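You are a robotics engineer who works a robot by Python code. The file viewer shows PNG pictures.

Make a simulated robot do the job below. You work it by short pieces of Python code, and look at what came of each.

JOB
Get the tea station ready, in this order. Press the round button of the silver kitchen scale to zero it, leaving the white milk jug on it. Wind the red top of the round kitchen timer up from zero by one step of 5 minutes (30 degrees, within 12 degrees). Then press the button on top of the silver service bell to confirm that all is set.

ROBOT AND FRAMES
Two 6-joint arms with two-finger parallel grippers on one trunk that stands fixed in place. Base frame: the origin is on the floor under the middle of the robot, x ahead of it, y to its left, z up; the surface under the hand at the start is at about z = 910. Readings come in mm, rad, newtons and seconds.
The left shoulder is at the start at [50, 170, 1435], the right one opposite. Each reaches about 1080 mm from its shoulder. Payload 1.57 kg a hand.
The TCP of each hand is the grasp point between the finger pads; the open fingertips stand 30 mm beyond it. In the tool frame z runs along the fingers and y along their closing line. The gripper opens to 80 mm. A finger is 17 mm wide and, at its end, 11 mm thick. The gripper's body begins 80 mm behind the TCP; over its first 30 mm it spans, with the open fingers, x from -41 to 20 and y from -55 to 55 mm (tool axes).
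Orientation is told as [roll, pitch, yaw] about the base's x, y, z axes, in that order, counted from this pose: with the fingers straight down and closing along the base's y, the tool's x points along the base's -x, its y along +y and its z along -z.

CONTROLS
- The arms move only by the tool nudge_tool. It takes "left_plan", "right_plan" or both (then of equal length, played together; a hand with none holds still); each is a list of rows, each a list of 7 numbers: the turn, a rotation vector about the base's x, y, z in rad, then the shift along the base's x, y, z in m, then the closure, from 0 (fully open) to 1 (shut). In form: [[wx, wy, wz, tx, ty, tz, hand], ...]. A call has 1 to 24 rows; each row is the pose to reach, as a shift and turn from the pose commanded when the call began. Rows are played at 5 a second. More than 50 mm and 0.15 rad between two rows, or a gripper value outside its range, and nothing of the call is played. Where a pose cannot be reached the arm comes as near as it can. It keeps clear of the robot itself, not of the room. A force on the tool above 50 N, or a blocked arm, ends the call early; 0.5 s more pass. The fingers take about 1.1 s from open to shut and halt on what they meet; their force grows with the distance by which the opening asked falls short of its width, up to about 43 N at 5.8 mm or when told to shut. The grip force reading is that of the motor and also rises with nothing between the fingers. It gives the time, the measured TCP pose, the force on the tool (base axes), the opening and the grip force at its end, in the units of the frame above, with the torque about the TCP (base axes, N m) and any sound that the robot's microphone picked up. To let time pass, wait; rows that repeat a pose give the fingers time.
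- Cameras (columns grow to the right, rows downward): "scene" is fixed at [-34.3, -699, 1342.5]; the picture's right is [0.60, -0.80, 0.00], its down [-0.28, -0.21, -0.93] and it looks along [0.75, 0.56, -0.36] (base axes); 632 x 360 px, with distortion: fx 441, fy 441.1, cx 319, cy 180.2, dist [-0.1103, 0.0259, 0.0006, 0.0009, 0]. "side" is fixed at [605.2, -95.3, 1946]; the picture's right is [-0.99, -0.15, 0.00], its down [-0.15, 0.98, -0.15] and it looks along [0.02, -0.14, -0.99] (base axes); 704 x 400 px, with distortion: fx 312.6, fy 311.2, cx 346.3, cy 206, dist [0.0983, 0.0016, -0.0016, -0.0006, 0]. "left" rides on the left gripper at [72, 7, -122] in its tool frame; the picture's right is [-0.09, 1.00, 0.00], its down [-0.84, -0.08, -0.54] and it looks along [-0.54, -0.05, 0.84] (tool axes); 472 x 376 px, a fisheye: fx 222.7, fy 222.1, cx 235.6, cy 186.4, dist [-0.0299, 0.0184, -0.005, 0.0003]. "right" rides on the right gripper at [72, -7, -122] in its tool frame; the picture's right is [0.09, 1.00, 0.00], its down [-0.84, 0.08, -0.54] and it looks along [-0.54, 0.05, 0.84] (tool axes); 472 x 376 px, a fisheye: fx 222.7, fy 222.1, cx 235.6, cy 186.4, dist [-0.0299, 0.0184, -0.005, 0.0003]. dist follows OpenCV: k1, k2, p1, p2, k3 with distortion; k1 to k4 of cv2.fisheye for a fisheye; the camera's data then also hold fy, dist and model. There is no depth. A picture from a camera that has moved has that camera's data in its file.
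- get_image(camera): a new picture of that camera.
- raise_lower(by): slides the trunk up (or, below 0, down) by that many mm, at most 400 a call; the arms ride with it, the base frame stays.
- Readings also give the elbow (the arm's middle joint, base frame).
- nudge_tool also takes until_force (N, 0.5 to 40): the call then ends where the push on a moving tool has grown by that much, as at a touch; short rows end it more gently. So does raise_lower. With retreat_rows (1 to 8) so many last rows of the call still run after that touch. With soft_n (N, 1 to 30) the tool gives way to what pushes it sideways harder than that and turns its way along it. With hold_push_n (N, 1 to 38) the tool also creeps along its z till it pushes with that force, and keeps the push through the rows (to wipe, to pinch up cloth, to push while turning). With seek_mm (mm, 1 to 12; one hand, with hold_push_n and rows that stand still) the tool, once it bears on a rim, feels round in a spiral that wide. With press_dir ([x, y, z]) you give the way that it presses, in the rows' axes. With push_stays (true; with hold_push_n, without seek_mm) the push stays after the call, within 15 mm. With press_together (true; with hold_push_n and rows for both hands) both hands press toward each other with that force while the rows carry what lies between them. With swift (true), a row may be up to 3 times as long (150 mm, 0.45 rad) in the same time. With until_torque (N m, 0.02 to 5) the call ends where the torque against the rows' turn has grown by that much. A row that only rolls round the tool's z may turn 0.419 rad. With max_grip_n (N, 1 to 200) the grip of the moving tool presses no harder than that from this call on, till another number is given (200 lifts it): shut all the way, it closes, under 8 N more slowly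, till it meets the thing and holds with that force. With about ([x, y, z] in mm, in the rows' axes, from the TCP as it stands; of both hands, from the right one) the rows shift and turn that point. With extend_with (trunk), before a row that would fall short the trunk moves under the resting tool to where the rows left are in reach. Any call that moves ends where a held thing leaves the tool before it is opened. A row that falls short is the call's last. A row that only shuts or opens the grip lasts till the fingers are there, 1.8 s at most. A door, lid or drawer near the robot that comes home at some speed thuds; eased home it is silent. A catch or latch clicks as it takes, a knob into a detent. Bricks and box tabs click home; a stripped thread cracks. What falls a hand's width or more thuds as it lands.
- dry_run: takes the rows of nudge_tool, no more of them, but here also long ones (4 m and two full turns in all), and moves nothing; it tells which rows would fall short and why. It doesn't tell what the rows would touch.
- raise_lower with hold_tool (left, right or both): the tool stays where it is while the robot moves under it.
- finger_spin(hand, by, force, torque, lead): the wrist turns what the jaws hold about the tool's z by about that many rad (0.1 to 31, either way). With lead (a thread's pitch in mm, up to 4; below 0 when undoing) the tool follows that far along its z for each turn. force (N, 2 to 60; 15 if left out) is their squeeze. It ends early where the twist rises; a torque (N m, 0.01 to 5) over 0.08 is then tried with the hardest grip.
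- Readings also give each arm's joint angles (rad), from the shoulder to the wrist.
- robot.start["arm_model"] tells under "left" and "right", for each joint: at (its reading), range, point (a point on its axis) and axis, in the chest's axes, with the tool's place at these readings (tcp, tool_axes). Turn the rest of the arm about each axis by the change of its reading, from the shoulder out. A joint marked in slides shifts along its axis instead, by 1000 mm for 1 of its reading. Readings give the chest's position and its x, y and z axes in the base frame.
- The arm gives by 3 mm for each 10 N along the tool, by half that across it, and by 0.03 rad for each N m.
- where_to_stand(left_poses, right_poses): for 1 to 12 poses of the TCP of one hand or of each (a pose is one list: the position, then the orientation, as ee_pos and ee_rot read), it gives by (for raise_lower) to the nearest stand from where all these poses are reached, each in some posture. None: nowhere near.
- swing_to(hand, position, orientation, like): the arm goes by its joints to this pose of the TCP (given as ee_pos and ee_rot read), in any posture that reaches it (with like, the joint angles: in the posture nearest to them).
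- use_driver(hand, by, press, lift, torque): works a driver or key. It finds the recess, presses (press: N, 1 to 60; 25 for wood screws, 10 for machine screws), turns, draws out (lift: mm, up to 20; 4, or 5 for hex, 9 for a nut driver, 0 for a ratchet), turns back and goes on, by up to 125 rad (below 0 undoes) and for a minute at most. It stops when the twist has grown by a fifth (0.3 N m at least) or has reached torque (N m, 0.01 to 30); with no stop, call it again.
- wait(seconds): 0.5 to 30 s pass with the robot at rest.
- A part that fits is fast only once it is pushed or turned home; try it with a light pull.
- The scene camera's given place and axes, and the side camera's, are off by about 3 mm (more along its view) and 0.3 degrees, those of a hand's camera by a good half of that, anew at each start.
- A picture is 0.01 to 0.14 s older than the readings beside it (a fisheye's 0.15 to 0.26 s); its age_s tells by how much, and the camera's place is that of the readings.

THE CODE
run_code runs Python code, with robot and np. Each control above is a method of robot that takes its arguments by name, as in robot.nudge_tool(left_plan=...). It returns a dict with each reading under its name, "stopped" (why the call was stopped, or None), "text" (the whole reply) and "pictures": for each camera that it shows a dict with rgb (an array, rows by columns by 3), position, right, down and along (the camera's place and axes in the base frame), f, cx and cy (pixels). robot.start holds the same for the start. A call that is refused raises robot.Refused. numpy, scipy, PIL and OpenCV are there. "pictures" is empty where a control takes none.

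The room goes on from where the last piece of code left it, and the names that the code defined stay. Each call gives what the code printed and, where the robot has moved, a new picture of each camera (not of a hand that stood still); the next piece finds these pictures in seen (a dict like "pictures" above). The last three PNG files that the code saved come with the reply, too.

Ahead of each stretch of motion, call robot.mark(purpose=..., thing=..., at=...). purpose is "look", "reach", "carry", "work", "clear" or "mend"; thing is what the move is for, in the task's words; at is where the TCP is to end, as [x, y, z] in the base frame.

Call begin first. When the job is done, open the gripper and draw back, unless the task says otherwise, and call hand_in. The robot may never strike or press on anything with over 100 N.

Request:
begin()

```text
The code runs in /workdir/runs/start0.
time: 0.0
left_ee_pos: [792.1, 169.3, 1215.4]
left_ee_rot: [0.001, 0.001, -0.001]
left_ft_force: [-0.9, 0.2, -0.3]
left_ft_torque: [-0.01, 0.03, 0.0]
left_grip_width: 79.9
left_finger_force: 0.2
left_joint angles: [0.0, 0.0, 0.155, 0.187, 0.0, -1.571, 0.0]
left_elbow: [693.8, 170.5, 1434.3]
right_ee_pos: [416.4, -468.1, 1214.9]
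right_ee_rot: [-0.001, 0.0, 0.0]
right_ft_force: [0.1, -0.8, 0.3]
right_ft_torque: [0.0, 0.0, -0.04]
right_grip_width: 80.0
right_finger_force: 0.1
right_joint angles: [0.682, 0.0, 0.04, 0.03, 0.0, -1.571, -0.682]
right_elbow: [337.9, -403.5, 1434.5]
trunk travel left (down, up): [-940.0, 30.0]
chest position: [1.3, 0.1, 1434.7]
chest axes: [[1.0, 0.0, -0.0004], [0.0, 1.0, 0.0004], [0.0004, -0.0004, 1.0]]
at 0 s; pictures: scene, right, left, side
```

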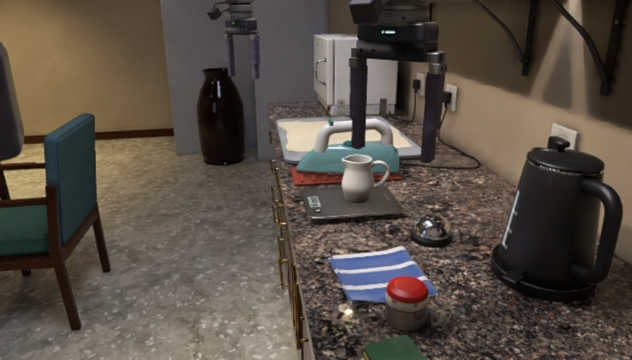

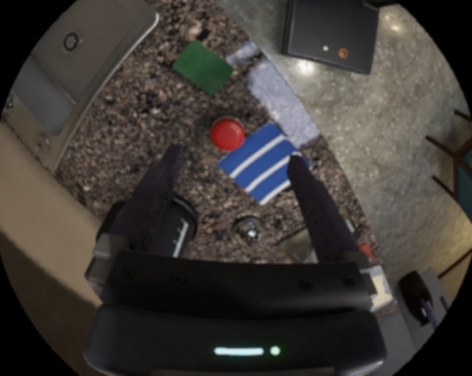

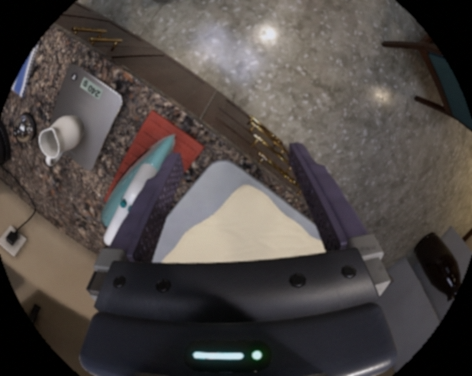

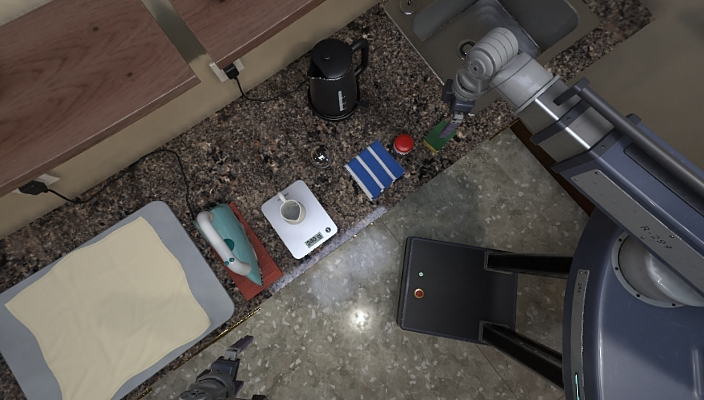

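```python
from PIL import Image
import cv2
P=robot.start['pictures']
for k,v in P.items(): print(k,{a:b for a,b in v.items() if a!='rgb'})
print({k:v for k,v in robot.start.items() if k not in('pictures','text')})
def crop(p,box,s,name):
    im=Image.fromarray(p['rgb'] if isinstance(p,dict) else p).crop(box)
    im.resize((im.width*s,im.height*s),Image.BICUBIC).save(name)
crop(P['side'],(250,120,430,270),6,'a.png')
crop(P['scene'],(290,140,470,340),5,'b.png')
crop(P['left'],(0,50,140,180),7,'c.png')
```

```text
scene {'position': array([ -34.3, -699. , 1342.5]), 'right': array([ 0.6006, -0.7995,  0.    ]), 'down': array([-0.2839, -0.2133, -0.9348]), 'along': array([ 0.7474,  0.5615, -0.3551]), 'f': 441.0, 'cx': 319.0, 'cy': 180.2, 'fy': 441.1, 'dist': array([-0.1103,  0.0259,  0.0006,  0.0009,  0.    ]), 'model': 'radial', 'age_s': 0.033}
right {'position': array([ 343.6, -474.6, 1336.6]), 'right': array([-9.250e-02,  9.958e-01,  3.000e-04]), 'down': array([0.8376, 0.0777, 0.5408]), 'along': array([ 0.5385,  0.0503, -0.8411]), 'f': 222.7, 'cx': 235.6, 'cy': 186.4, 'fy': 222.1, 'dist': array([-0.0299,  0.0184, -0.005 ,  0.0003]), 'model': 'fisheye', 'age_s': 0.198}
left {'position': array([ 721.1,  175.6, 1336.3]), 'right': array([9.150e-02, 9.958e-01, 2.000e-04]), 'down': array([ 0.8373, -0.0771,  0.5414]), 'along': array([ 0.5391, -0.0494, -0.8409]), 'f': 222.7, 'cx': 235.6, 'cy': 186.4, 'fy': 222.1, 'dist': array([-0.0299,  0.0184, -0.005 ,  0.0003]), 'model': 'fisheye', 'age_s': 0.231}
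side {'position': array([ 605.2,  -95.3, 1946. ]), 'right': array([-0.9879, -0.1549,  0.    ]), 'down': array([-0.1532,  0.9773, -0.1465]), 'along': array([ 0.0227, -0.1447, -0.9892]), 'f': 312.6, 'cx': 346.3, 'cy': 206.0, 'fy': 311.2, 'dist': array([ 0.0983,  0.0016, -0.0016, -0.0006,  0.    ]), 'model': 'radial', 'age_s': 0.035}
{'stopped': None, 'time': 0.0, 'left_ee_pos': [792.1, 169.3, 1215.4], 'left_ee_rot': [0.001, 0.001, -0.001], 'left_ft_force': [-0.9, 0.2, -0.3], 'left_ft_torque': [-0.01, 0.03, 0.0], 'left_grip_width': 79.9, 'left_finger_force': 0.2, 'left_joint angles': [0.0, 0.0, 0.155, 0.187, 0.0, -1.571, 0.0], 'left_elbow': [693.8, 170.5, 1434.3], 'right_ee_pos': [416.4, -468.1, 1214.9], 'right_ee_rot': [-0.001, 0.0, 0.0], 'right_ft_force': [0.1, -0.8, 0.3], 'right_ft_torque': [0.0, 0.0, -0.04], 'right_grip_width': 80.0, 'right_finger_force': 0.1, 'right_joint angles': [0.682, 0.0, 0.04, 0.03, 0.0, -1.571, -0.682], 'right_elbow': [337.9, -403.5, 1434.5], 'trunk travel left (down, up)': [-940.0, 30.0], 'chest position': [1.3, 0.1, 1434.7], 'chest axes': [[1.0, 0.0, -0.0004], [0.0, 1.0, 0.0004], [0.0004, -0.0004, 1.0]], 'arm_model': {'left': {'at': [0.0, 0.0, 0.15516, 0.18745, 0.0, -1.5708, 0.0], 'range': [[-1.8675, 1.8675], [0.0, 0.0], [0.0, 0.24435], [0.0, 0.24435], [-2.86234, 2.86234], [-2.00713, 2.00713], [-3.00197, 3.00197]], 'point': [[49.4, 170.5, -109.4], [49.4, 170.6, 0.6], [484.5, 170.6, 0.8], [691.9, 170.6, 0.9], [691.9, 170.6, 0.9], [791.9, 170.6, 1.0], [792.0, 170.6, -64.0]], 'axis': [[-0.0004, 0.0004, 1.0], [0.0, 0.0, 0.0], [1.0, 0.0, 0.0004], [1.0, 0.0, 0.0004], [-1.0, 0.0, -0.0004], [0.0, -1.0, 0.0004], [-0.0004, 0.0004, 1.0]], 'slides': [False, False, True, True, False, False, False], 'tcp': [792.0, 170.5, -219.0], 'tool_axes': [[-1.0, 0.0, -0.0004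], [0.0, 1.0, -0.0004], [0.0004, -0.0004, -1.0]]}, 'right': {'at': [0.68277, 0.0, 0.04032, 0.03054, 0.0, -1.5708, -0.6826], 'range': [[-1.8675, 1.8675], [0.0, 0.0], [0.0, 0.24435], [0.0, 0.24435], [-2.86234, 2.86234], [-2.00713, 2.00713], [-3.00197, 3.00197]], 'point': [[49.4, -169.5, -109.2], [49.4, -169.4, 0.8], [297.9, -371.5, 1.0], [337.1, -403.4, 1.0], [337.1, -403.4, 1.0], [414.7, -466.5, 1.1], [414.7, -466.5, -63.9]], 'axis': [[0.0004, -0.0004, -1.0], [0.0, 0.0, 0.0], [0.7759, -0.6309, 0.0006], [0.7759, -0.6309, 0.0006], [0.7759, -0.6309, 0.0006], [-0.6309, -0.7759, 0.0001], [0.0004, -0.0004, -1.0]], 'slides': [False, False, True, True, False, False, False], 'tcp': [414.8, -466.6, -218.9], 'tool_axes': [[-1.0, 0.0, -0.0004], [0.0, 1.0, -0.0004], [0.0004, -0.0004, -1.0]]}}}
at 0 s; pictures: a.png, b.png, c.png
```

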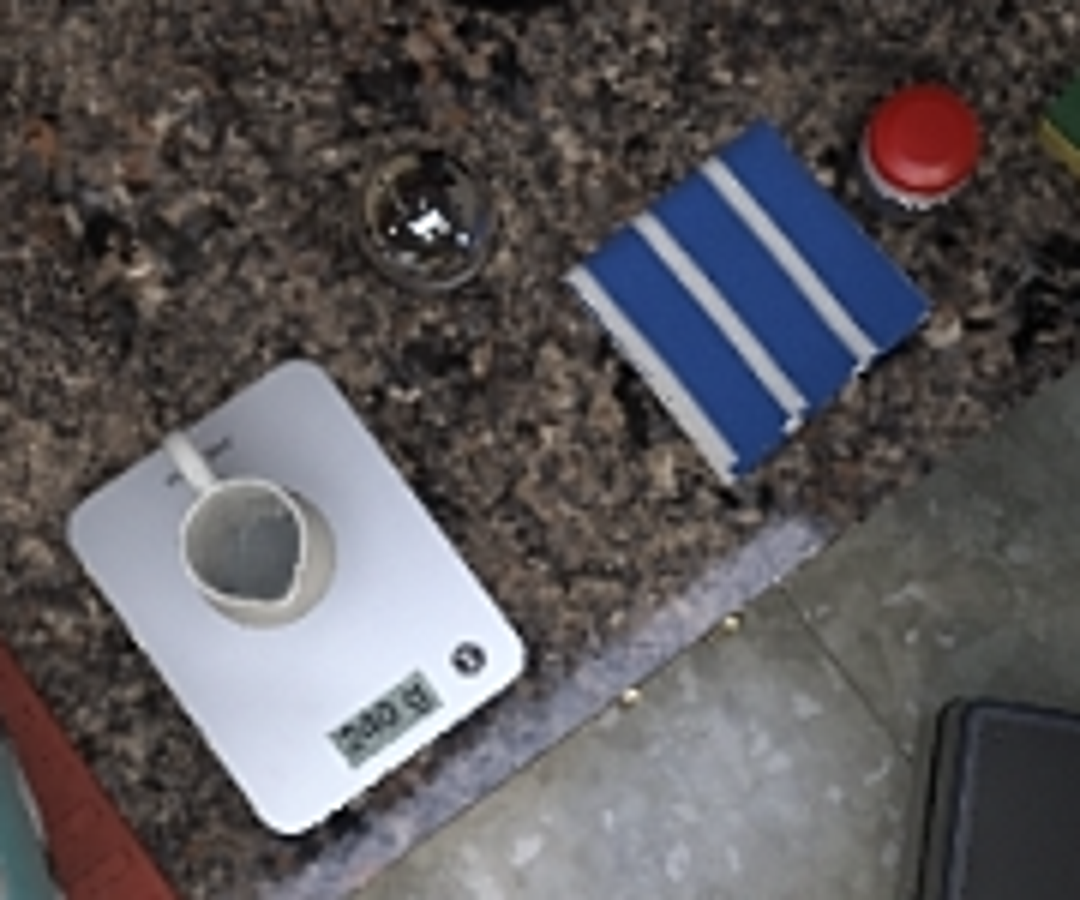

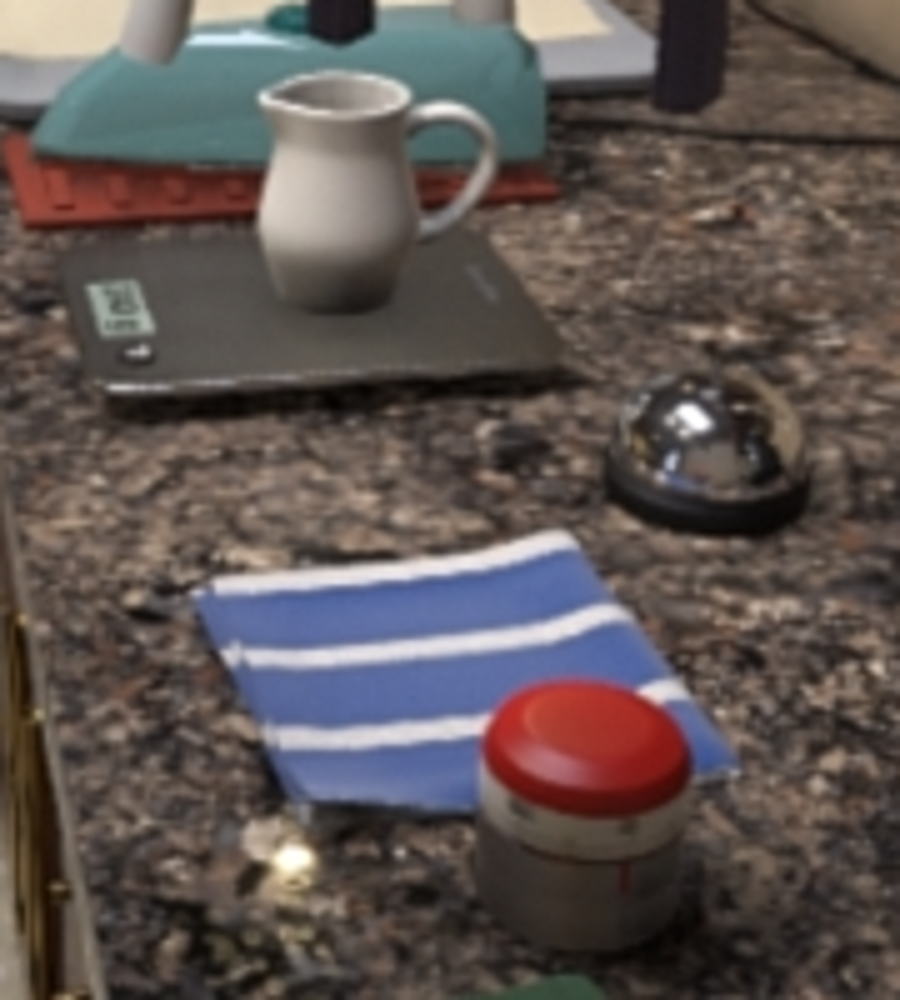

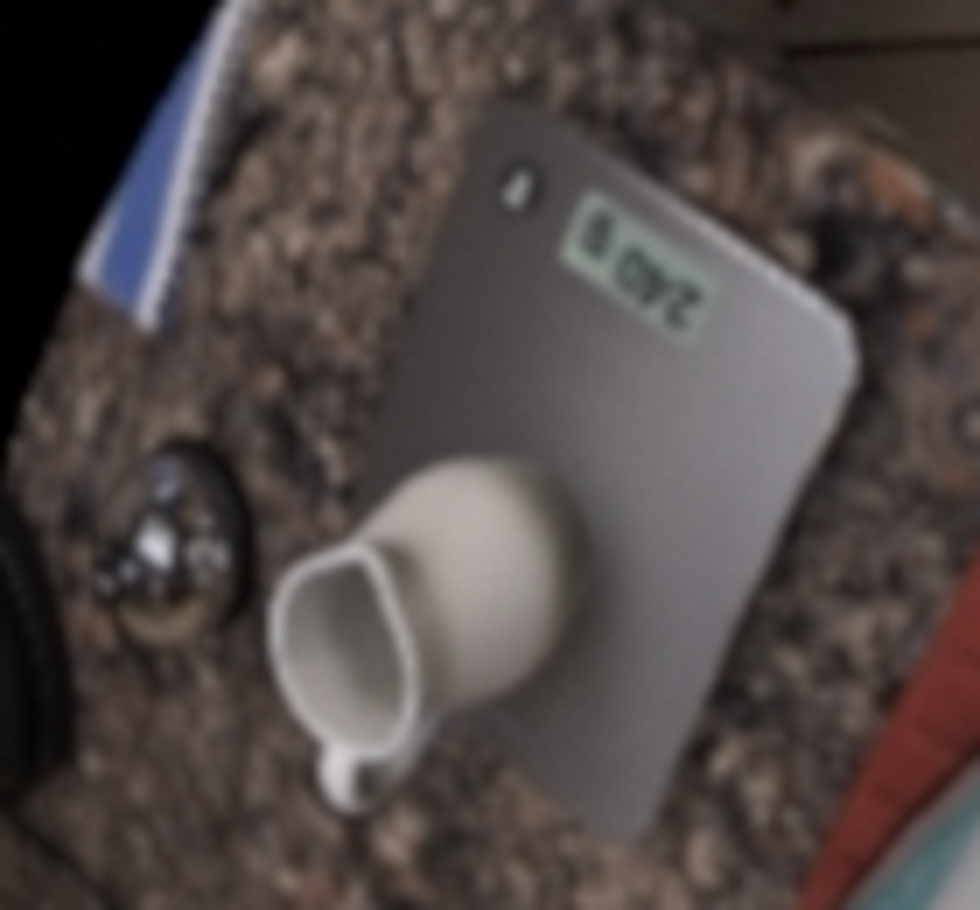

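```python
def Kd(p): return np.array([[p['f'],0,p['cx']],[0,p['fy'],p['cy']],[0,0,1.]]),np.array(p['dist'],float)
def ray(p,uv):
    K,d=Kd(p); a=np.array(uv,float).reshape(1,1,2)
    n=(cv2.fisheye.undistortPoints(a,K,d) if p['model']=='fisheye' else cv2.undistortPoints(a,K,d)).ravel()
    r=n[0]*np.array(p['right'])+n[1]*np.array(p['down'])+np.array(p['along'])
    return np.array(p['position'],float),r/np.linalg.norm(r)
def proj(p,X):
    K,d=Kd(p); X=np.array(X,float).reshape(-1,3)-p['position']
    c=X@np.array([p['right'],p['down'],p['along']]).T
    if p['model']=='fisheye': u,_=cv2.fisheye.projectPoints(c.reshape(-1,1,3),np.zeros(3),np.zeros(3),K,d)
    else: u,_=cv2.projectPoints(c.reshape(-1,1,3),np.zeros(3),np.zeros(3),K,d)
    return u.reshape(-1,2)
def onz(p,uv,z):
    o,r=ray(p,uv); return o+r*(z-o[2])/r[2]
def tri(*obs):
    A=np.zeros((3,3));b=np.zeros(3);R=[]
    for p,uv in obs:
        o,r=ray(p,uv);M=np.eye(3)-np.outer(r,r);A+=M;b+=M@o;R.append((M,o))
    X=np.linalg.solve(A,b);return X.round(1),[round(float(np.linalg.norm(M@(X-o))),1) for M,o in R]
def px(box,s,x,y): return (box[0]+(x+.5)/s-.5, box[1]+(y+.5)/s-.5)
A=lambda x,y:(P['side'],px((250,120),6,x,y))
B=lambda x,y:(P['scene'],px((290,140),5,x,y))
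C=lambda x,y:(P['left'],px((0,50),7,x,y))
print('button',tri(A(468,659),B(137,352),C(518,189)))
print('timer top',tri(A(925,135),B(585,718)))
print('bell top',tri(A(424,205),B(712,372),C(110,578)))
print('jug rim',tri(A(243,541),B(345,92),C(345,655)))
print('disp',tri(A(386,720),B(121,308),C(640,267)))
for uv in [(150,385),(270,296),(385,213),(510,125)]: print('edge',onz(P['side'],uv,910))
for uv in [(160,202),(235,310),(140,385)]: print('board',onz(P['side'],uv,920))
for uv in [(205,215),(260,283)]: print('iron',onz(P['side'],uv,950))
print('kettle',tri((P['side'],(330,55)),(P['scene'],(558,141))))
crop(P['right'],(180,90,370,270),5,'a.png')
crop(P['scene'],(375,265,445,340),14,'b.png')
crop(P['scene'],(400,200,465,255),14,'c.png')
for z in (-0.02,-0.05,-0.1,-0.25):
    print(robot.dry_run(right_plan=[[0,0,0,0.2,0.3,z,1]])['text'])
```

```text
button (array([ 675.8, -159.3,  933.7]), [1.4, 0.9, 1.2])
timer top (array([ 477.8, -473.4,  973.8]), [1.2, 1.2])
bell top (array([ 738.7, -398.5,  966.5]), [3.5, 2.9, 0.9])
jug rim (array([ 787.2, -193.1, 1030.9]), [1.0, 2.0, 2.3])
disp (array([ 714.2, -120.4,  931.2]), [1.5, 1.0, 1.1])
edge [1112.21412164  366.77611297  910.        ]
edge [823.09715584  77.32075448 910.        ]
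edge [ 497.7954125  -243.39321598  910.        ]
edge [ 126.26555076 -605.89605221  910.        ]
board [1222.35120015 -164.9822126   920.        ]
board [918.40093285 131.43190952 920.        ]
board [1134.39514009  365.0863923   920.        ]
iron [1062.42847703 -143.47640256  950.        ]
iron [852.45267238  37.32325696 950.        ]
kettle (array([ 729.4, -607.8, 1157.9]), [1.1, 1.1])
right hand would fall short: row 1 (row 1: the arm can't take that pose from this posture; short by 304.0 mm and 0.0 rad; no clear posture reaches the last pose from here; with extend_with the robot looks for a place from which the rows are in reach)
right hand would fall short: row 1 (row 1: the arm can't take that pose from this posture; short by 353.0 mm and 0.0 rad; the last pose is in reach with the trunk moved by -50.0 mm; with extend_with the robot looks for a place from which the rows are in reach)
right hand would fall short: row 1 (row 1: the arm can't take that pose from this posture; short by 368.0 mm and 0.0 rad; the last pose is in reach with the trunk moved by -100.0 mm; with extend_with the robot looks for a place from which the rows are in reach)
right hand would fall short: row 1 (row 1: the arm can't take that pose from this posture; short by 437.0 mm and 0.0 rad; the last pose is in reach with the trunk moved by -250.0 mm; with extend_with the robot looks for a place from which the rows are in reach)
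at 0 s; pictures: scene, side, a.png, b.png, c.png
```

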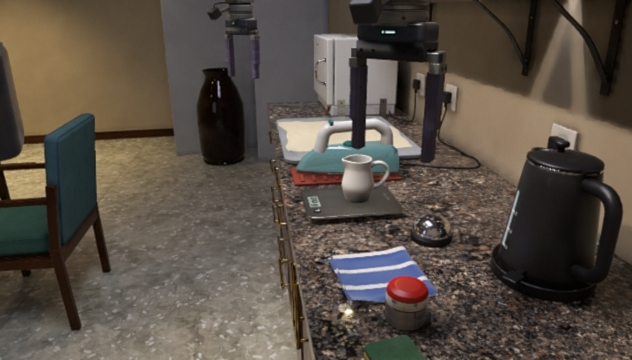

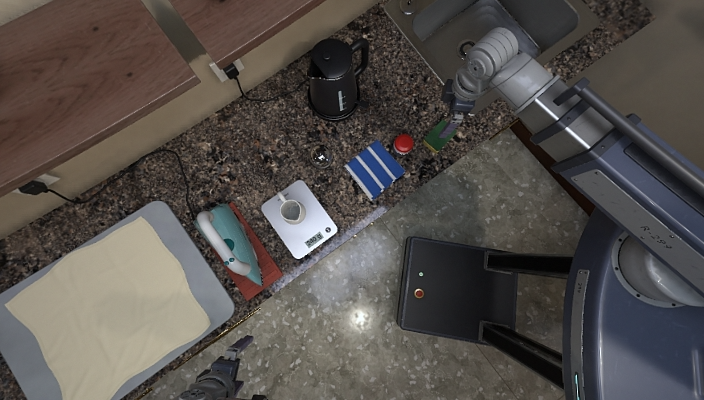

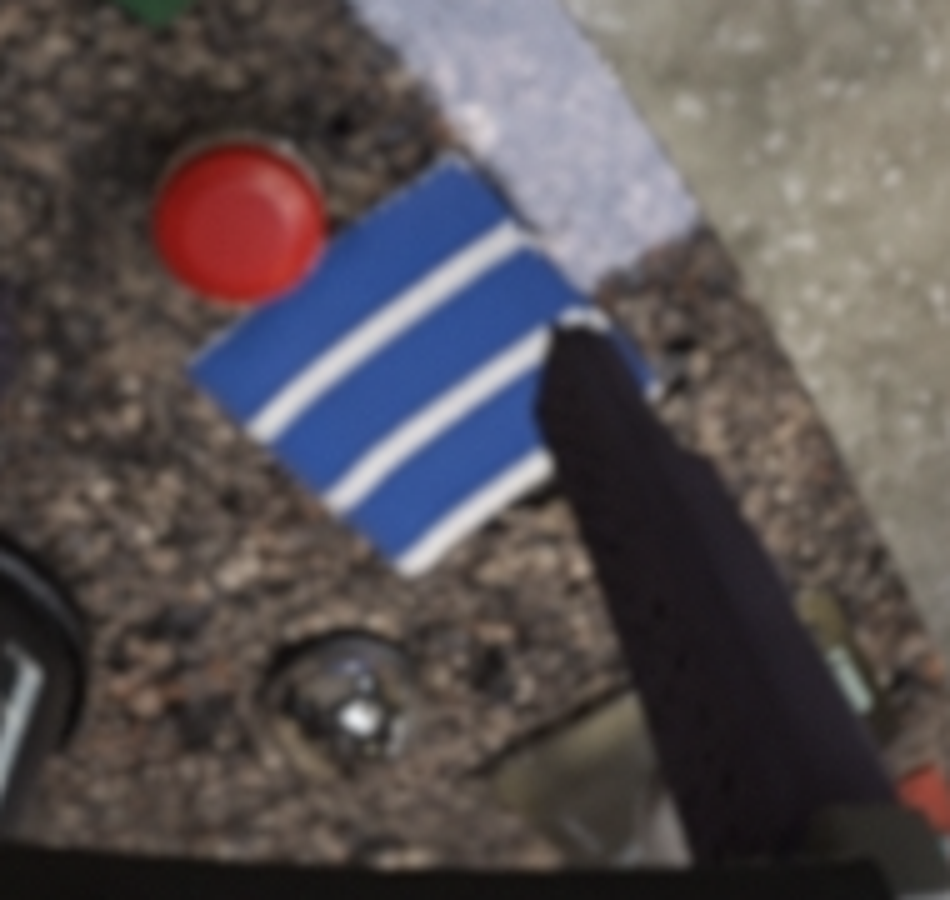

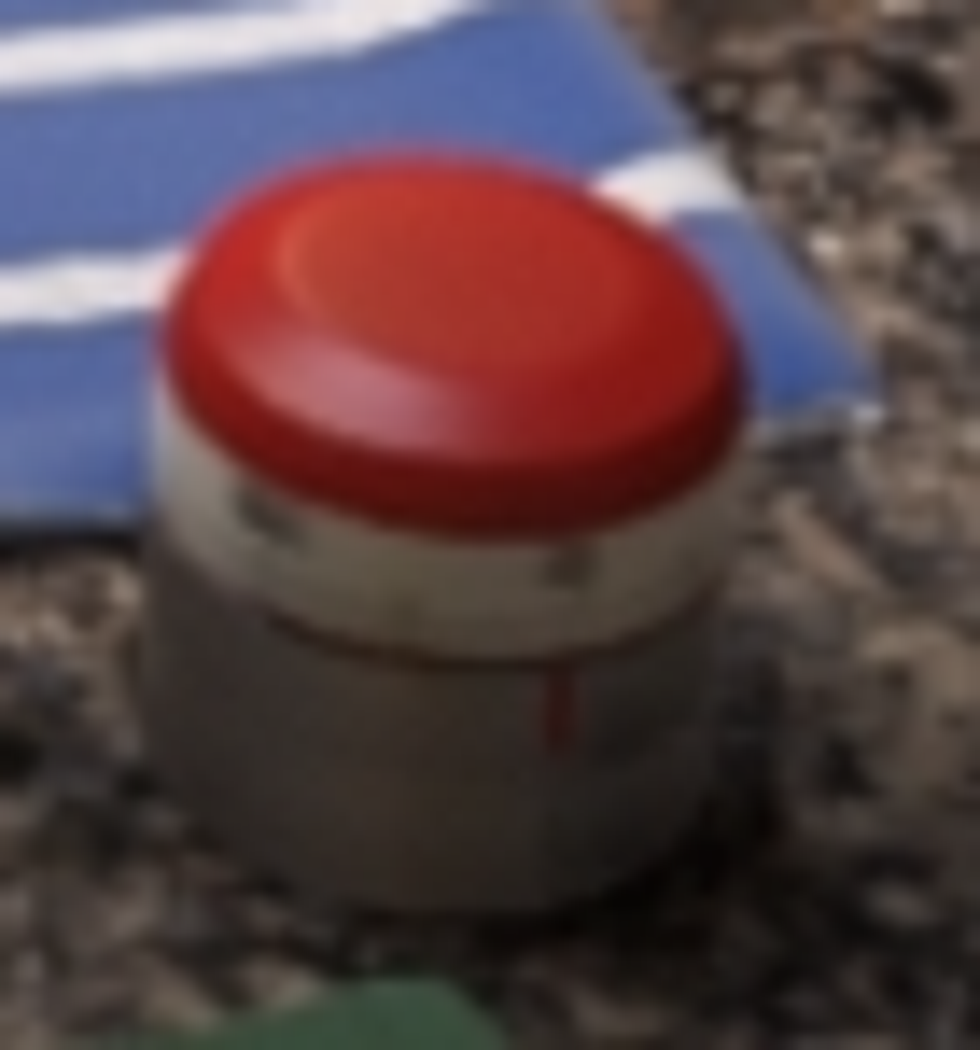

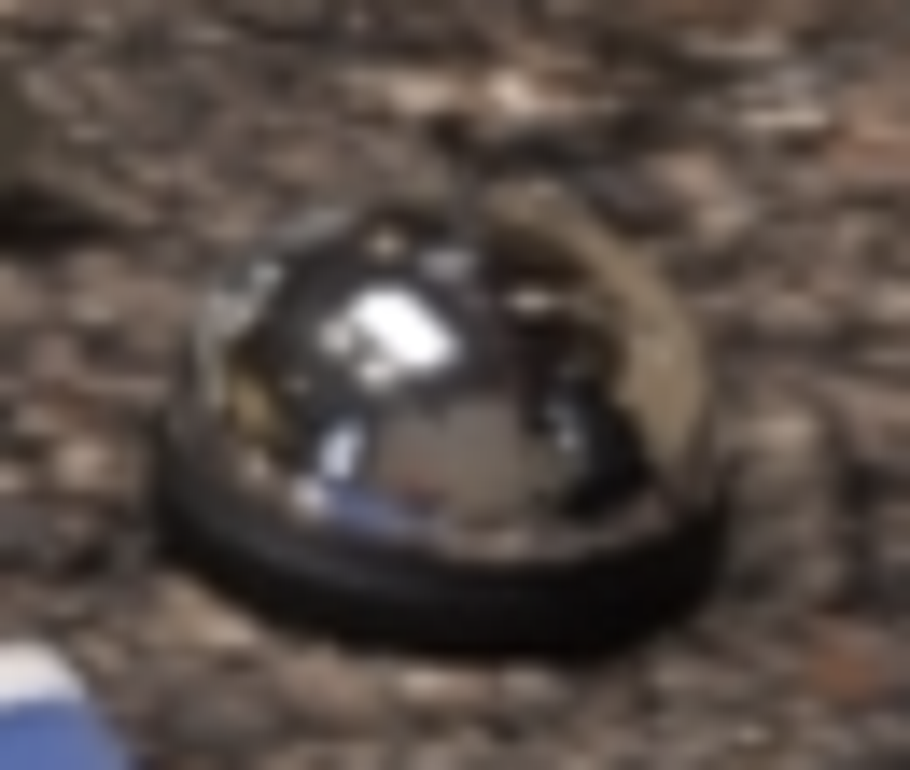

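```python
for row in ([0,0,0,0.26,0.309,0,1],[0,0,0,0,0,-0.005,0],[0,0,0,0,0,-0.01,0],[0,0,0,0,0,-0.02,0],[0,0,0,0,0,0.02,0],[0,0,-0.78,0.26,0.309,0,1],[0,0,0.78,0.26,0.309,0,1]):
    print(row,robot.dry_run(right_plan=[row])['text'])
print(robot.where_to_stand(right_poses=[[676,-159,963,0,0,0],[478,-473,963,0,0,0]])['text'])
def avg(cam,n=8):
    ps=[robot.get_image(camera=cam)['pictures'][cam] for _ in range(n)]
    p=dict(ps[-1]); st=np.array([q['rgb'] for q in ps],float); p['rgb']=st.mean(0).round().astype(np.uint8); p['fl']=st.mean(0); print(cam,'std',st.std(0).mean()); return p
S0=avg('scene',12)
g=S0['fl'][292:322,382:432].mean(2)
g=np.clip((g-30)/(120-30),0,1)*255
Image.fromarray(g.astype(np.uint8)).resize((1000,600),Image.LANCZOS).save('a.png')
np.set_printoptions(linewidth=220,suppress=True)
print(S0['fl'][297:310,388:402,1].round().astype(int))
print(S0['fl'][301:312,410:422,1].round().astype(int))
```

```text
[0, 0, 0, 0.26, 0.309, 0, 1] every row is in reach
[0, 0, 0, 0, 0, -0.005, 0] right hand would fall short: row 1 (row 1: the arm can't take that pose from this posture; short by 5.0 mm and 0.0 rad; no clear posture reaches the last pose from here; with extend_with the robot looks for a place from which the rows are in reach)
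[0, 0, 0, 0, 0, -0.01, 0] right hand would fall short: row 1 (row 1: the arm can't take that pose from this posture; short by 10.0 mm and 0.0 rad; no clear posture reaches the last pose from here; with extend_with the robot looks for a place from which the rows are in reach)
[0, 0, 0, 0, 0, -0.02, 0] right hand would fall short: row 1 (row 1: the arm can't take that pose from this posture; short by 20.0 mm and 0.0 rad; no clear posture reaches the last pose from here; with extend_with the robot looks for a place from which the rows are in reach)
[0, 0, 0, 0, 0, 0.02, 0] right hand would fall short: row 1 (row 1: the arm can't take that pose from this posture; short by 20.0 mm and 0.0 rad; no clear posture reaches the last pose from here; with extend_with the robot looks for a place from which the rows are in reach)
[0, 0, -0.78, 0.26, 0.309, 0, 1] every row is in reach
[0, 0, 0.78, 0.26, 0.309, 0, 1] every row is in reach
by: None
scene std 0.7359974434589838
[[132 123  98  56  28  20  19  20  21  21  22  23  25  32]
 [129 128 119  93  57  33  22  19  18  19  20  19  19  18]
 [125 126 121 101  73  55  42  28  20  18  17  18  18  18]
 [120 122 118  96  65  58  61  51  39  31  25  18  17  17]
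 [113 115 115  98  64  55  60  64  66  65  56  41  32  23]
 [106 107 108 104  80  60  54  60  72  82  83  77  69  52]
 [ 99 103 101 100  97  88  70  65  71  84  88  87  85  81]
 [ 80  97  98  93  90  84  82  84  78  84  87  86  85  84]
 [ 58  74  88  90  86  80  80  85  86  86  86  84  84  83]
 [ 48  56  71  78  80  76  76  78  79  80  82  83  82  82]
 [ 47  49  55  62  63  64  71  76  75  74  75  75  75  78]
 [ 47  48  47  50  51  50  50  65  71  72  72  71  71  71]
 [ 46  47  47  47  49  50  36  34  45  61  68  68  69  67]]
[[16 16 16 17 17 16 16 16 16 20 26 35]
 [17 17 18 18 18 21 24 28 34 44 57 67]
 [36 37 38 37 35 36 41 53 65 70 71 72]
 [70 69 69 65 55 46 46 57 69 72 72 71]
 [74 73 72 64 52 46 48 59 70 73 72 70]
 [73 72 71 64 53 49 51 62 72 73 70 69]
 [74 74 74 72 71 68 64 67 70 67 63 62]
 [72 71 71 69 67 65 63 64 66 64 62 60]
 [64 64 64 65 64 63 63 64 65 62 57 47]
 [63 62 63 65 64 60 61 59 54 42 34 32]
 [59 57 55 53 48 39 36 32 33 29 31 34]]
at 0 s; pictures: scene, side, a.png
```

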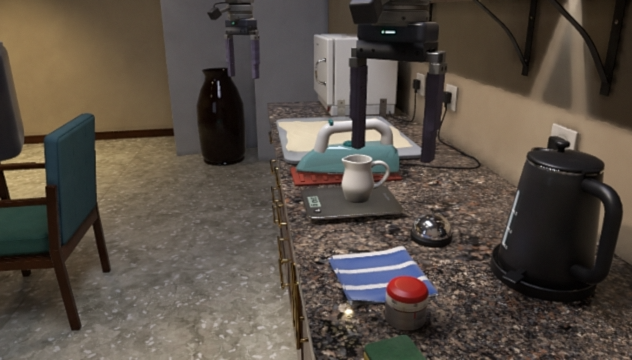

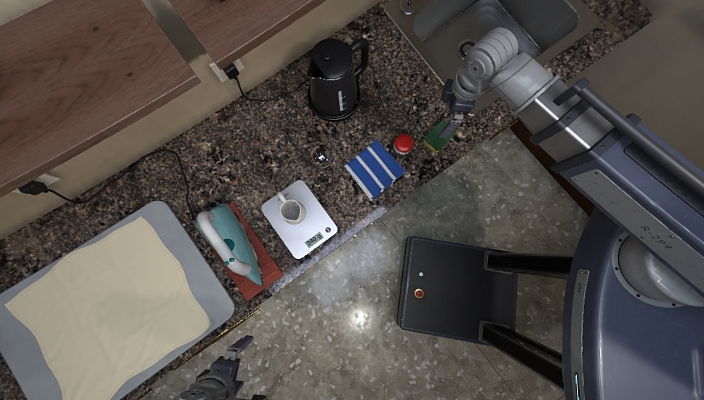

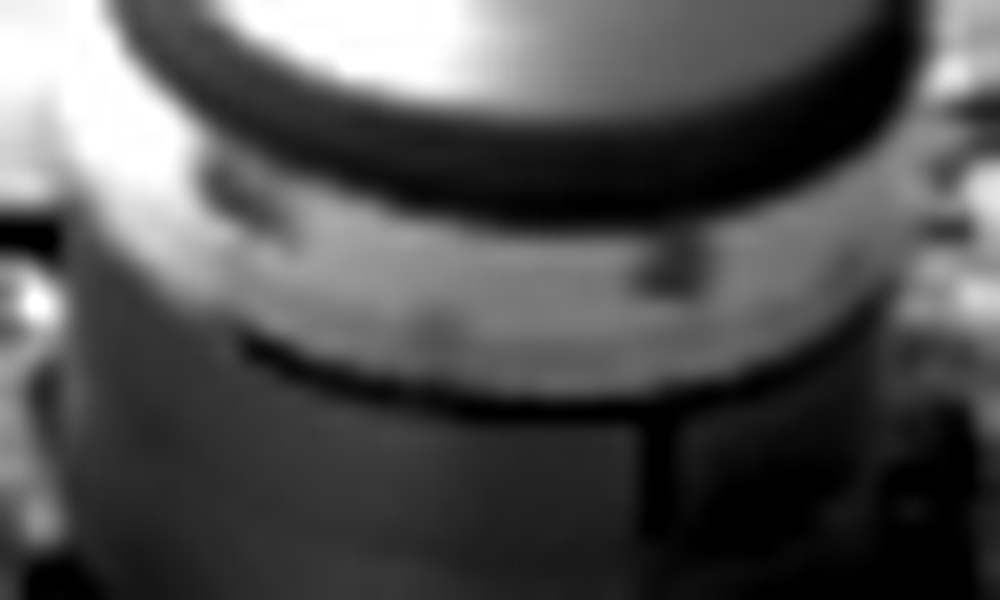

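```python
def ease(n):
    t=np.arange(1,n+1)/n; return (1-np.cos(np.pi*t))/2
def rows(d,yaw,g0,g1,n):
    return [[0,0,float(yaw*s),float(d[0]*s/1000),float(d[1]*s/1000),0,float(g0+(g1-g0)*min(1,(i+1)/max(1,n*0.7)))] for i,s in enumerate(ease(n))]
def show(r):
    print({k:r[k] for k in r if k in('stopped','time','left_ee_pos','left_ft_force') or k.startswith('right_') or 'sound' in k})
btn=np.array([675.8,-159.3,933.7])
robot.mark(purpose='reach',thing='round button of the silver kitchen scale',at=[676,-159,1000])
r=robot.nudge_tool(right_plan=rows(btn[:2]-np.array(robot.start['right_ee_pos'][:2]),0,0,1,14)); print(r['text'])
if r['stopped'] is None and np.linalg.norm(np.array(r['right_ee_pos'][:2])-btn[:2])<6:
    r=robot.raise_lower(by=1000-r['right_ee_pos'][2]); print(r['text'])
```

```text
time: 3.4
left_ee_pos: [793.0, 170.0, 1213.6]
left_ee_rot: [0.001, 0.003, -0.001]
left_ft_force: [-0.5, 0.3, 0.6]
left_ft_torque: [-0.05, 0.03, 0.0]
left_grip_width: 79.9
left_finger_force: 0.0
left_joint angles: [0.0, 0.0, 0.155, 0.187, 0.0, -1.571, 0.0]
left_elbow: [693.8, 170.5, 1434.3]
right_ee_pos: [674.8, -159.5, 1214.1]
right_ee_rot: [0.0, -0.004, -0.002]
right_ft_force: [0.1, -0.1, 0.5]
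right_ft_torque: [-0.01, 0.0, 0.0]
right_grip_width: 0.0
right_finger_force: 33.1
right_joint angles: [-0.017, 0.0, 0.117, 0.106, 0.0, -1.567, 0.019]
right_elbow: [575.2, -159.8, 1433.8]
right joints allow a turn about the tool's z of: [2.967, -2.967]
trunk travel left (down, up): [-940.0, 30.0]
chest position: [0.9, 0.6, 1434.5]
chest axes: [[1.0, 0.0, -0.0008], [0.0, 1.0, 0.0], [0.0008, 0.0, 1.0]]
time: 6.3
left_ee_pos: [793.2, 170.2, 1000.0]
left_ee_rot: [0.001, 0.003, -0.001]
left_ft_force: [-0.3, 0.2, 0.2]
left_ft_torque: [0.01, 0.03, 0.0]
left_grip_width: 79.9
left_finger_force: 0.1
left_joint angles: [0.0, 0.0, 0.155, 0.187, 0.0, -1.571, 0.0]
left_elbow: [692.3, 169.9, 1221.7]
right_ee_pos: [673.8, -159.4, 999.6]
right_ee_rot: [0.0, -0.004, -0.002]
right_ft_force: [-0.1, 0.4, 1.3]
right_ft_torque: [0.02, -0.01, -0.01]
right_grip_width: 0.0
right_finger_force: 32.7
right_joint angles: [-0.017, 0.0, 0.115, 0.106, 0.0, -1.567, 0.019]
right_elbow: [573.4, -157.4, 1222.0]
trunk travel left (down, up): [-726.0, 244.0]
chest position: [0.6, -0.3, 1220.4]
chest axes: [[1.0, 0.0, -0.0007], [0.0, 1.0, 0.0], [0.0007, 0.0, 1.0]]
at 6 s; pictures: scene, right, left, side
```

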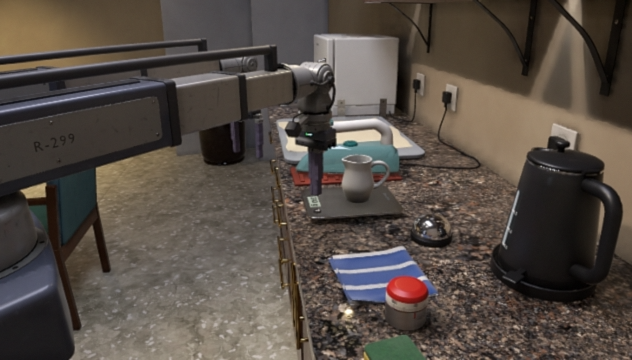

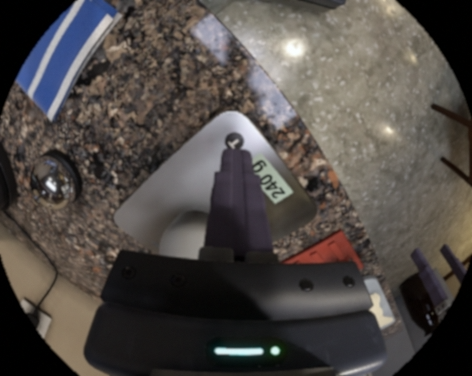

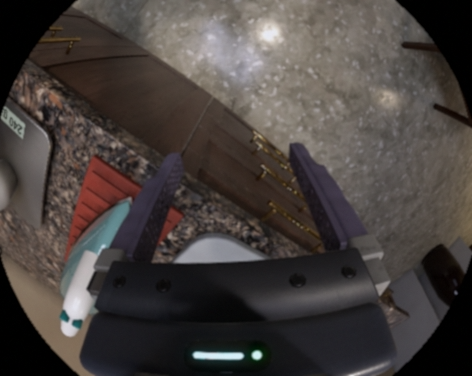

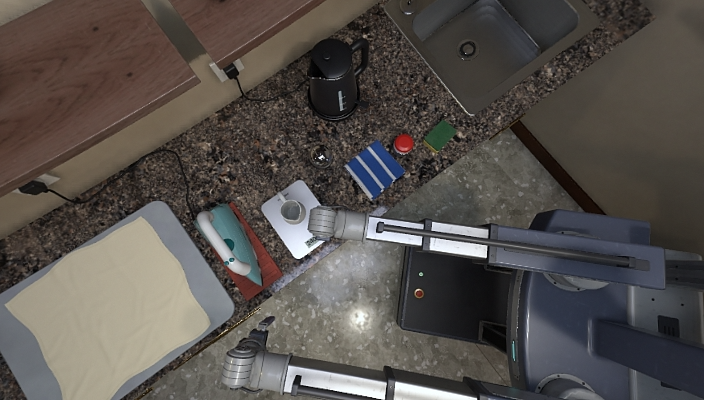

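```python
P1=dict(seen)
R1=avg('right',6)
crop(R1,(205,115,275,185),14,'a.png')
crop(R1,(20,140,100,220),12,'b.png')
print(proj(R1,btn),R1['position'])
tcp=np.array(r['right_ee_pos'])
print('tip edge',proj(R1,[tcp+[-8.5,-11,-30],tcp+[-8.5,0,-30],tcp+[-8.5,11,-30]]))
```

```text
right std 3.3777741630269293
[[235.06582414 141.99298575]] [ 602.1 -165.7 1120.7]
tip edge [[221.18784818 145.51377774]
 [236.15591101 146.68585488]
 [251.03881241 147.98040511]]
at 6 s; pictures: a.png, b.png
```

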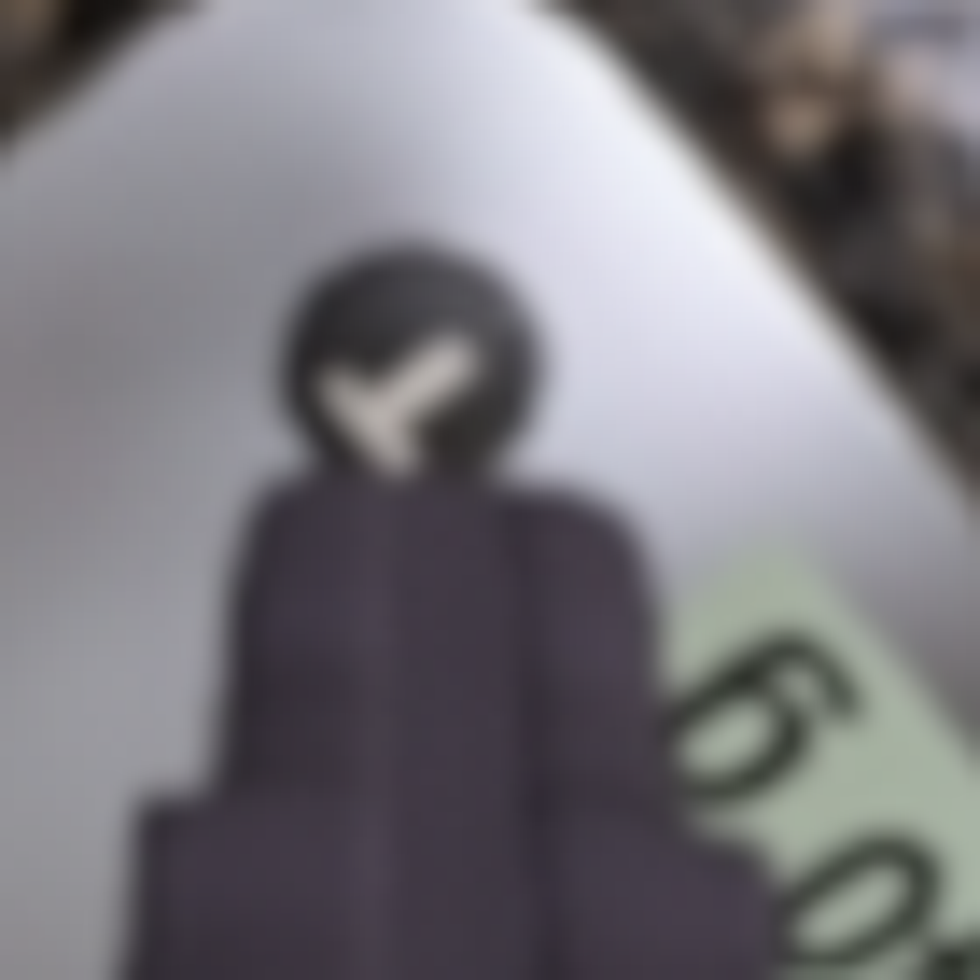

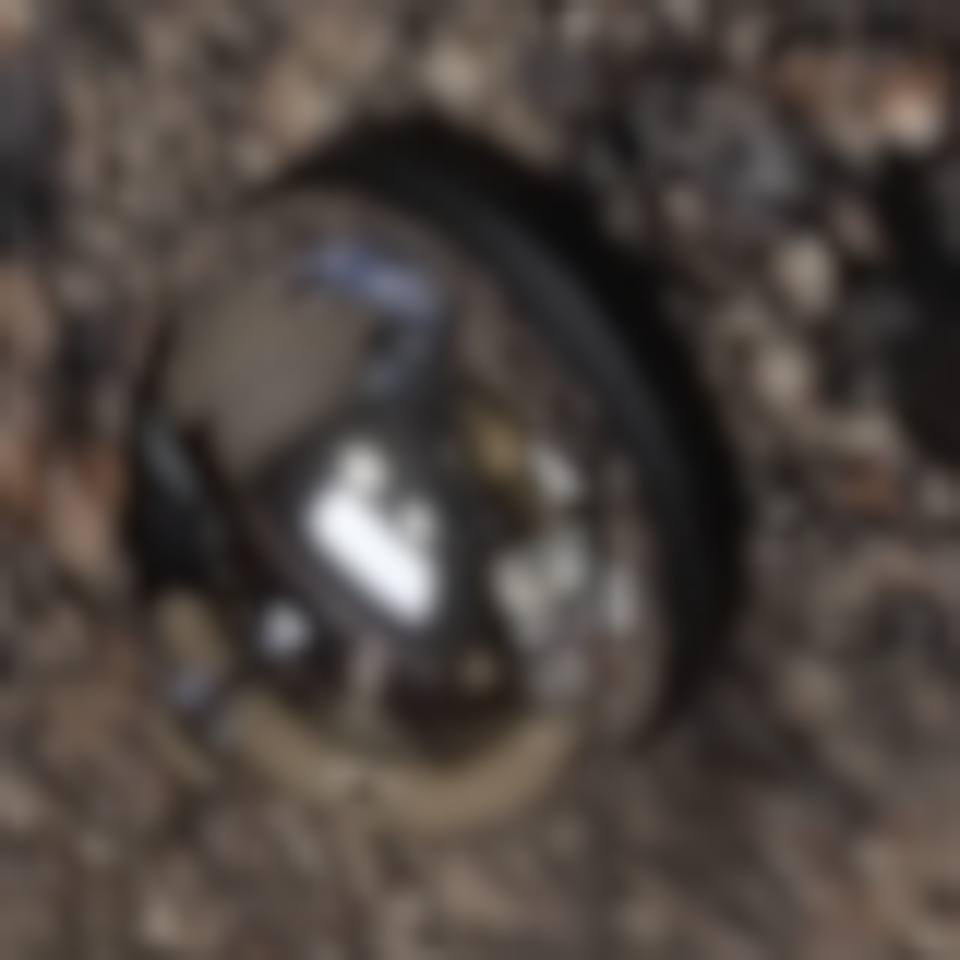

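```python
robot.mark(purpose='work',thing='round button of the silver kitchen scale',at=[674,-159,961])
r=robot.raise_lower(by=-42,until_force=4); print(r['text'])
```

```text
time: 10.0
left_ee_pos: [792.6, 169.5, 957.2]
left_ee_rot: [0.001, 0.003, -0.001]
left_ft_force: [-0.4, 0.6, -0.2]
left_ft_torque: [0.01, -0.01, -0.02]
left_grip_width: 79.9
left_finger_force: 0.0
left_joint angles: [0.0, 0.0, 0.155, 0.187, 0.0, -1.571, 0.0]
left_elbow: [694.2, 172.7, 1180.3]
right_ee_pos: [674.1, -160.1, 958.1]
right_ee_rot: [0.0, -0.002, -0.002]
right_ft_force: [-0.3, 0.4, 4.6]
right_ft_torque: [0.02, 0.0, 0.03]
right_grip_width: 0.0
right_finger_force: 33.4
right_joint angles: [-0.017, 0.0, 0.117, 0.106, 0.0, -1.567, 0.019]
right_elbow: [575.5, -164.1, 1177.6]
trunk travel left (down, up): [-684.0, 286.0]
chest position: [0.2, -0.3, 1178.4]
chest axes: [[1.0, 0.0, -0.0004], [0.0, 1.0, -0.0001], [0.0004, 0.0001, 1.0]]
heard: click
stopped: the force on the tool changed by as much as was asked; the commanded pose is now the measured one
at 10 s; pictures: scene, right, left, side
```

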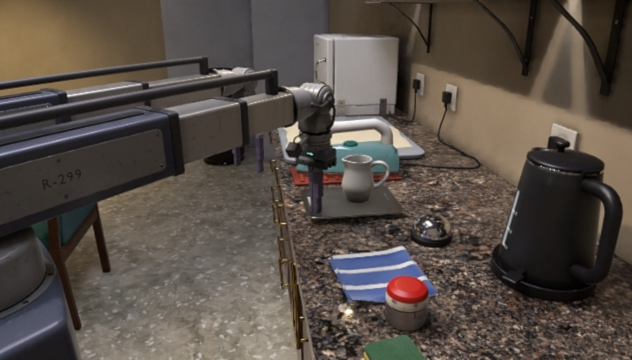

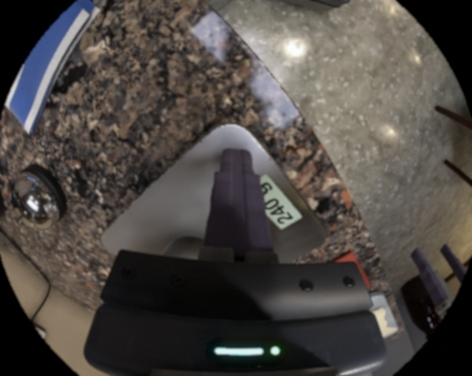

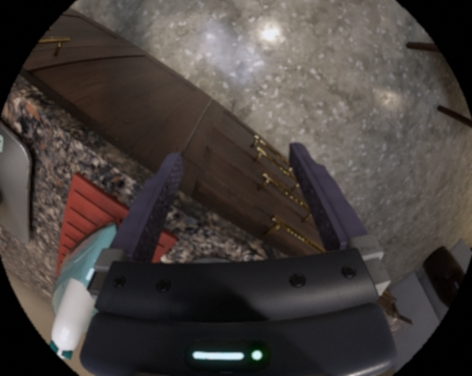

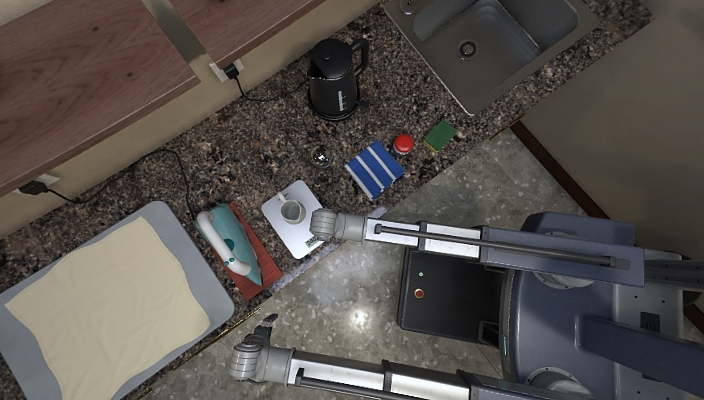

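```python
P2=dict(seen)
robot.mark(purpose='clear',thing='round button of the silver kitchen scale',at=[674,-160,1033])
r=robot.raise_lower(by=75); print(r['text'])
```

```text
time: 11.2
left_ee_pos: [793.7, 168.8, 1034.9]
left_ee_rot: [0.001, 0.003, -0.001]
left_ft_force: [0.3, 0.9, 0.7]
left_ft_torque: [-0.02, 0.02, -0.02]
left_grip_width: 79.9
left_finger_force: 0.1
left_joint angles: [0.0, 0.0, 0.155, 0.187, 0.0, -1.571, 0.0]
left_elbow: [693.5, 171.9, 1254.8]
right_ee_pos: [674.4, -159.8, 1034.6]
right_ee_rot: [0.0, -0.004, -0.002]
right_ft_force: [0.7, 0.1, 0.1]
right_ft_torque: [0.0, 0.0, 0.02]
right_grip_width: 0.0
right_finger_force: 33.4
right_joint angles: [-0.017, 0.0, 0.115, 0.106, 0.0, -1.567, 0.017]
right_elbow: [575.4, -162.2, 1253.1]
trunk travel left (down, up): [-759.0, 211.0]
chest position: [0.7, 0.7, 1254.8]
chest axes: [[1.0, 0.0, -0.0005], [0.0, 1.0, 0.0], [0.0005, 0.0, 1.0]]
at 11 s; pictures: scene, right, left, side
```

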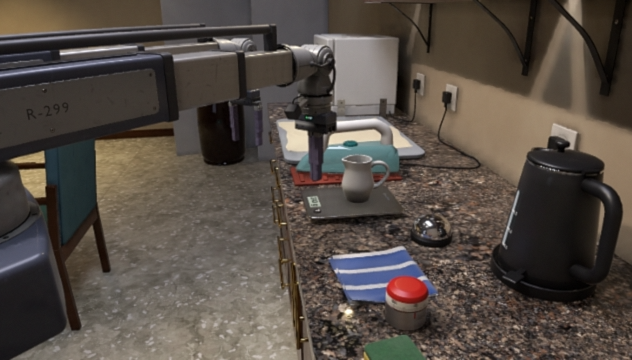

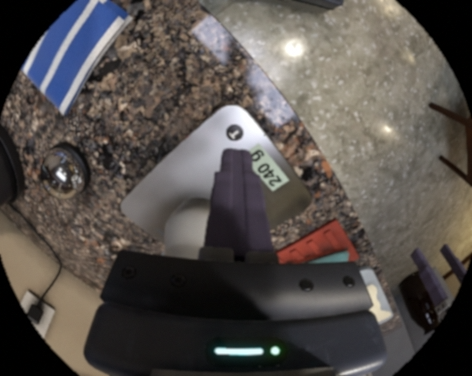

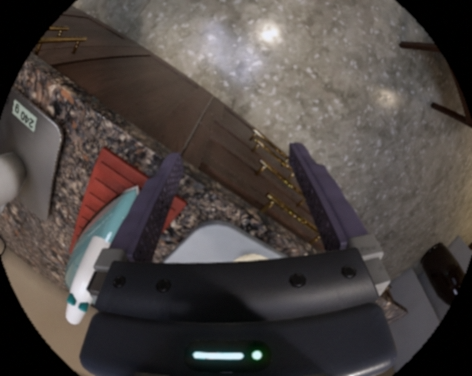

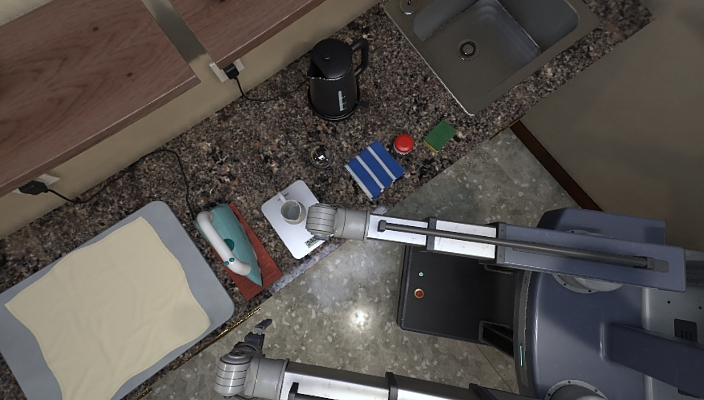

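```python
P3=dict(seen)
r=robot.wait(seconds=1.5); print(r['text'])
R3=avg('right',4)
crop(R3,(180,90,330,230),6,'a.png')
```

```text
time: 12.7
left_ee_pos: [793.3, 169.9, 1033.4]
left_ee_rot: [0.001, 0.003, -0.001]
left_ft_force: [0.6, 0.0, -0.4]
left_mean force: [0.01, 0.16, 0.12]
left_ft_torque: [0.01, -0.04, 0.0]
left_grip_width: 79.9
left_finger_force: 0.0
left_joint angles: [0.0, 0.0, 0.155, 0.187, 0.0, -1.571, 0.0]
left_elbow: [694.2, 169.9, 1253.6]
right_ee_pos: [675.4, -160.1, 1033.7]
right_ee_rot: [0.0, -0.004, -0.002]
right_ft_force: [-0.2, -0.5, -0.2]
right_mean force: [0.09, -0.03, 0.03]
right_ft_torque: [0.0, 0.03, 0.03]
right_grip_width: 0.0
right_finger_force: 32.4
right_joint angles: [-0.016, 0.0, 0.115, 0.106, 0.0, -1.567, 0.017]
right_elbow: [574.4, -159.6, 1254.0]
trunk travel left (down, up): [-759.0, 211.0]
chest position: [1.3, 0.3, 1253.3]
chest axes: [[1.0, 0.0, -0.0008], [0.0, 1.0, 0.0], [0.0008, 0.0, 1.0]]
right std 4.151415638925302
at 13 s; pictures: scene, side, a.png
```

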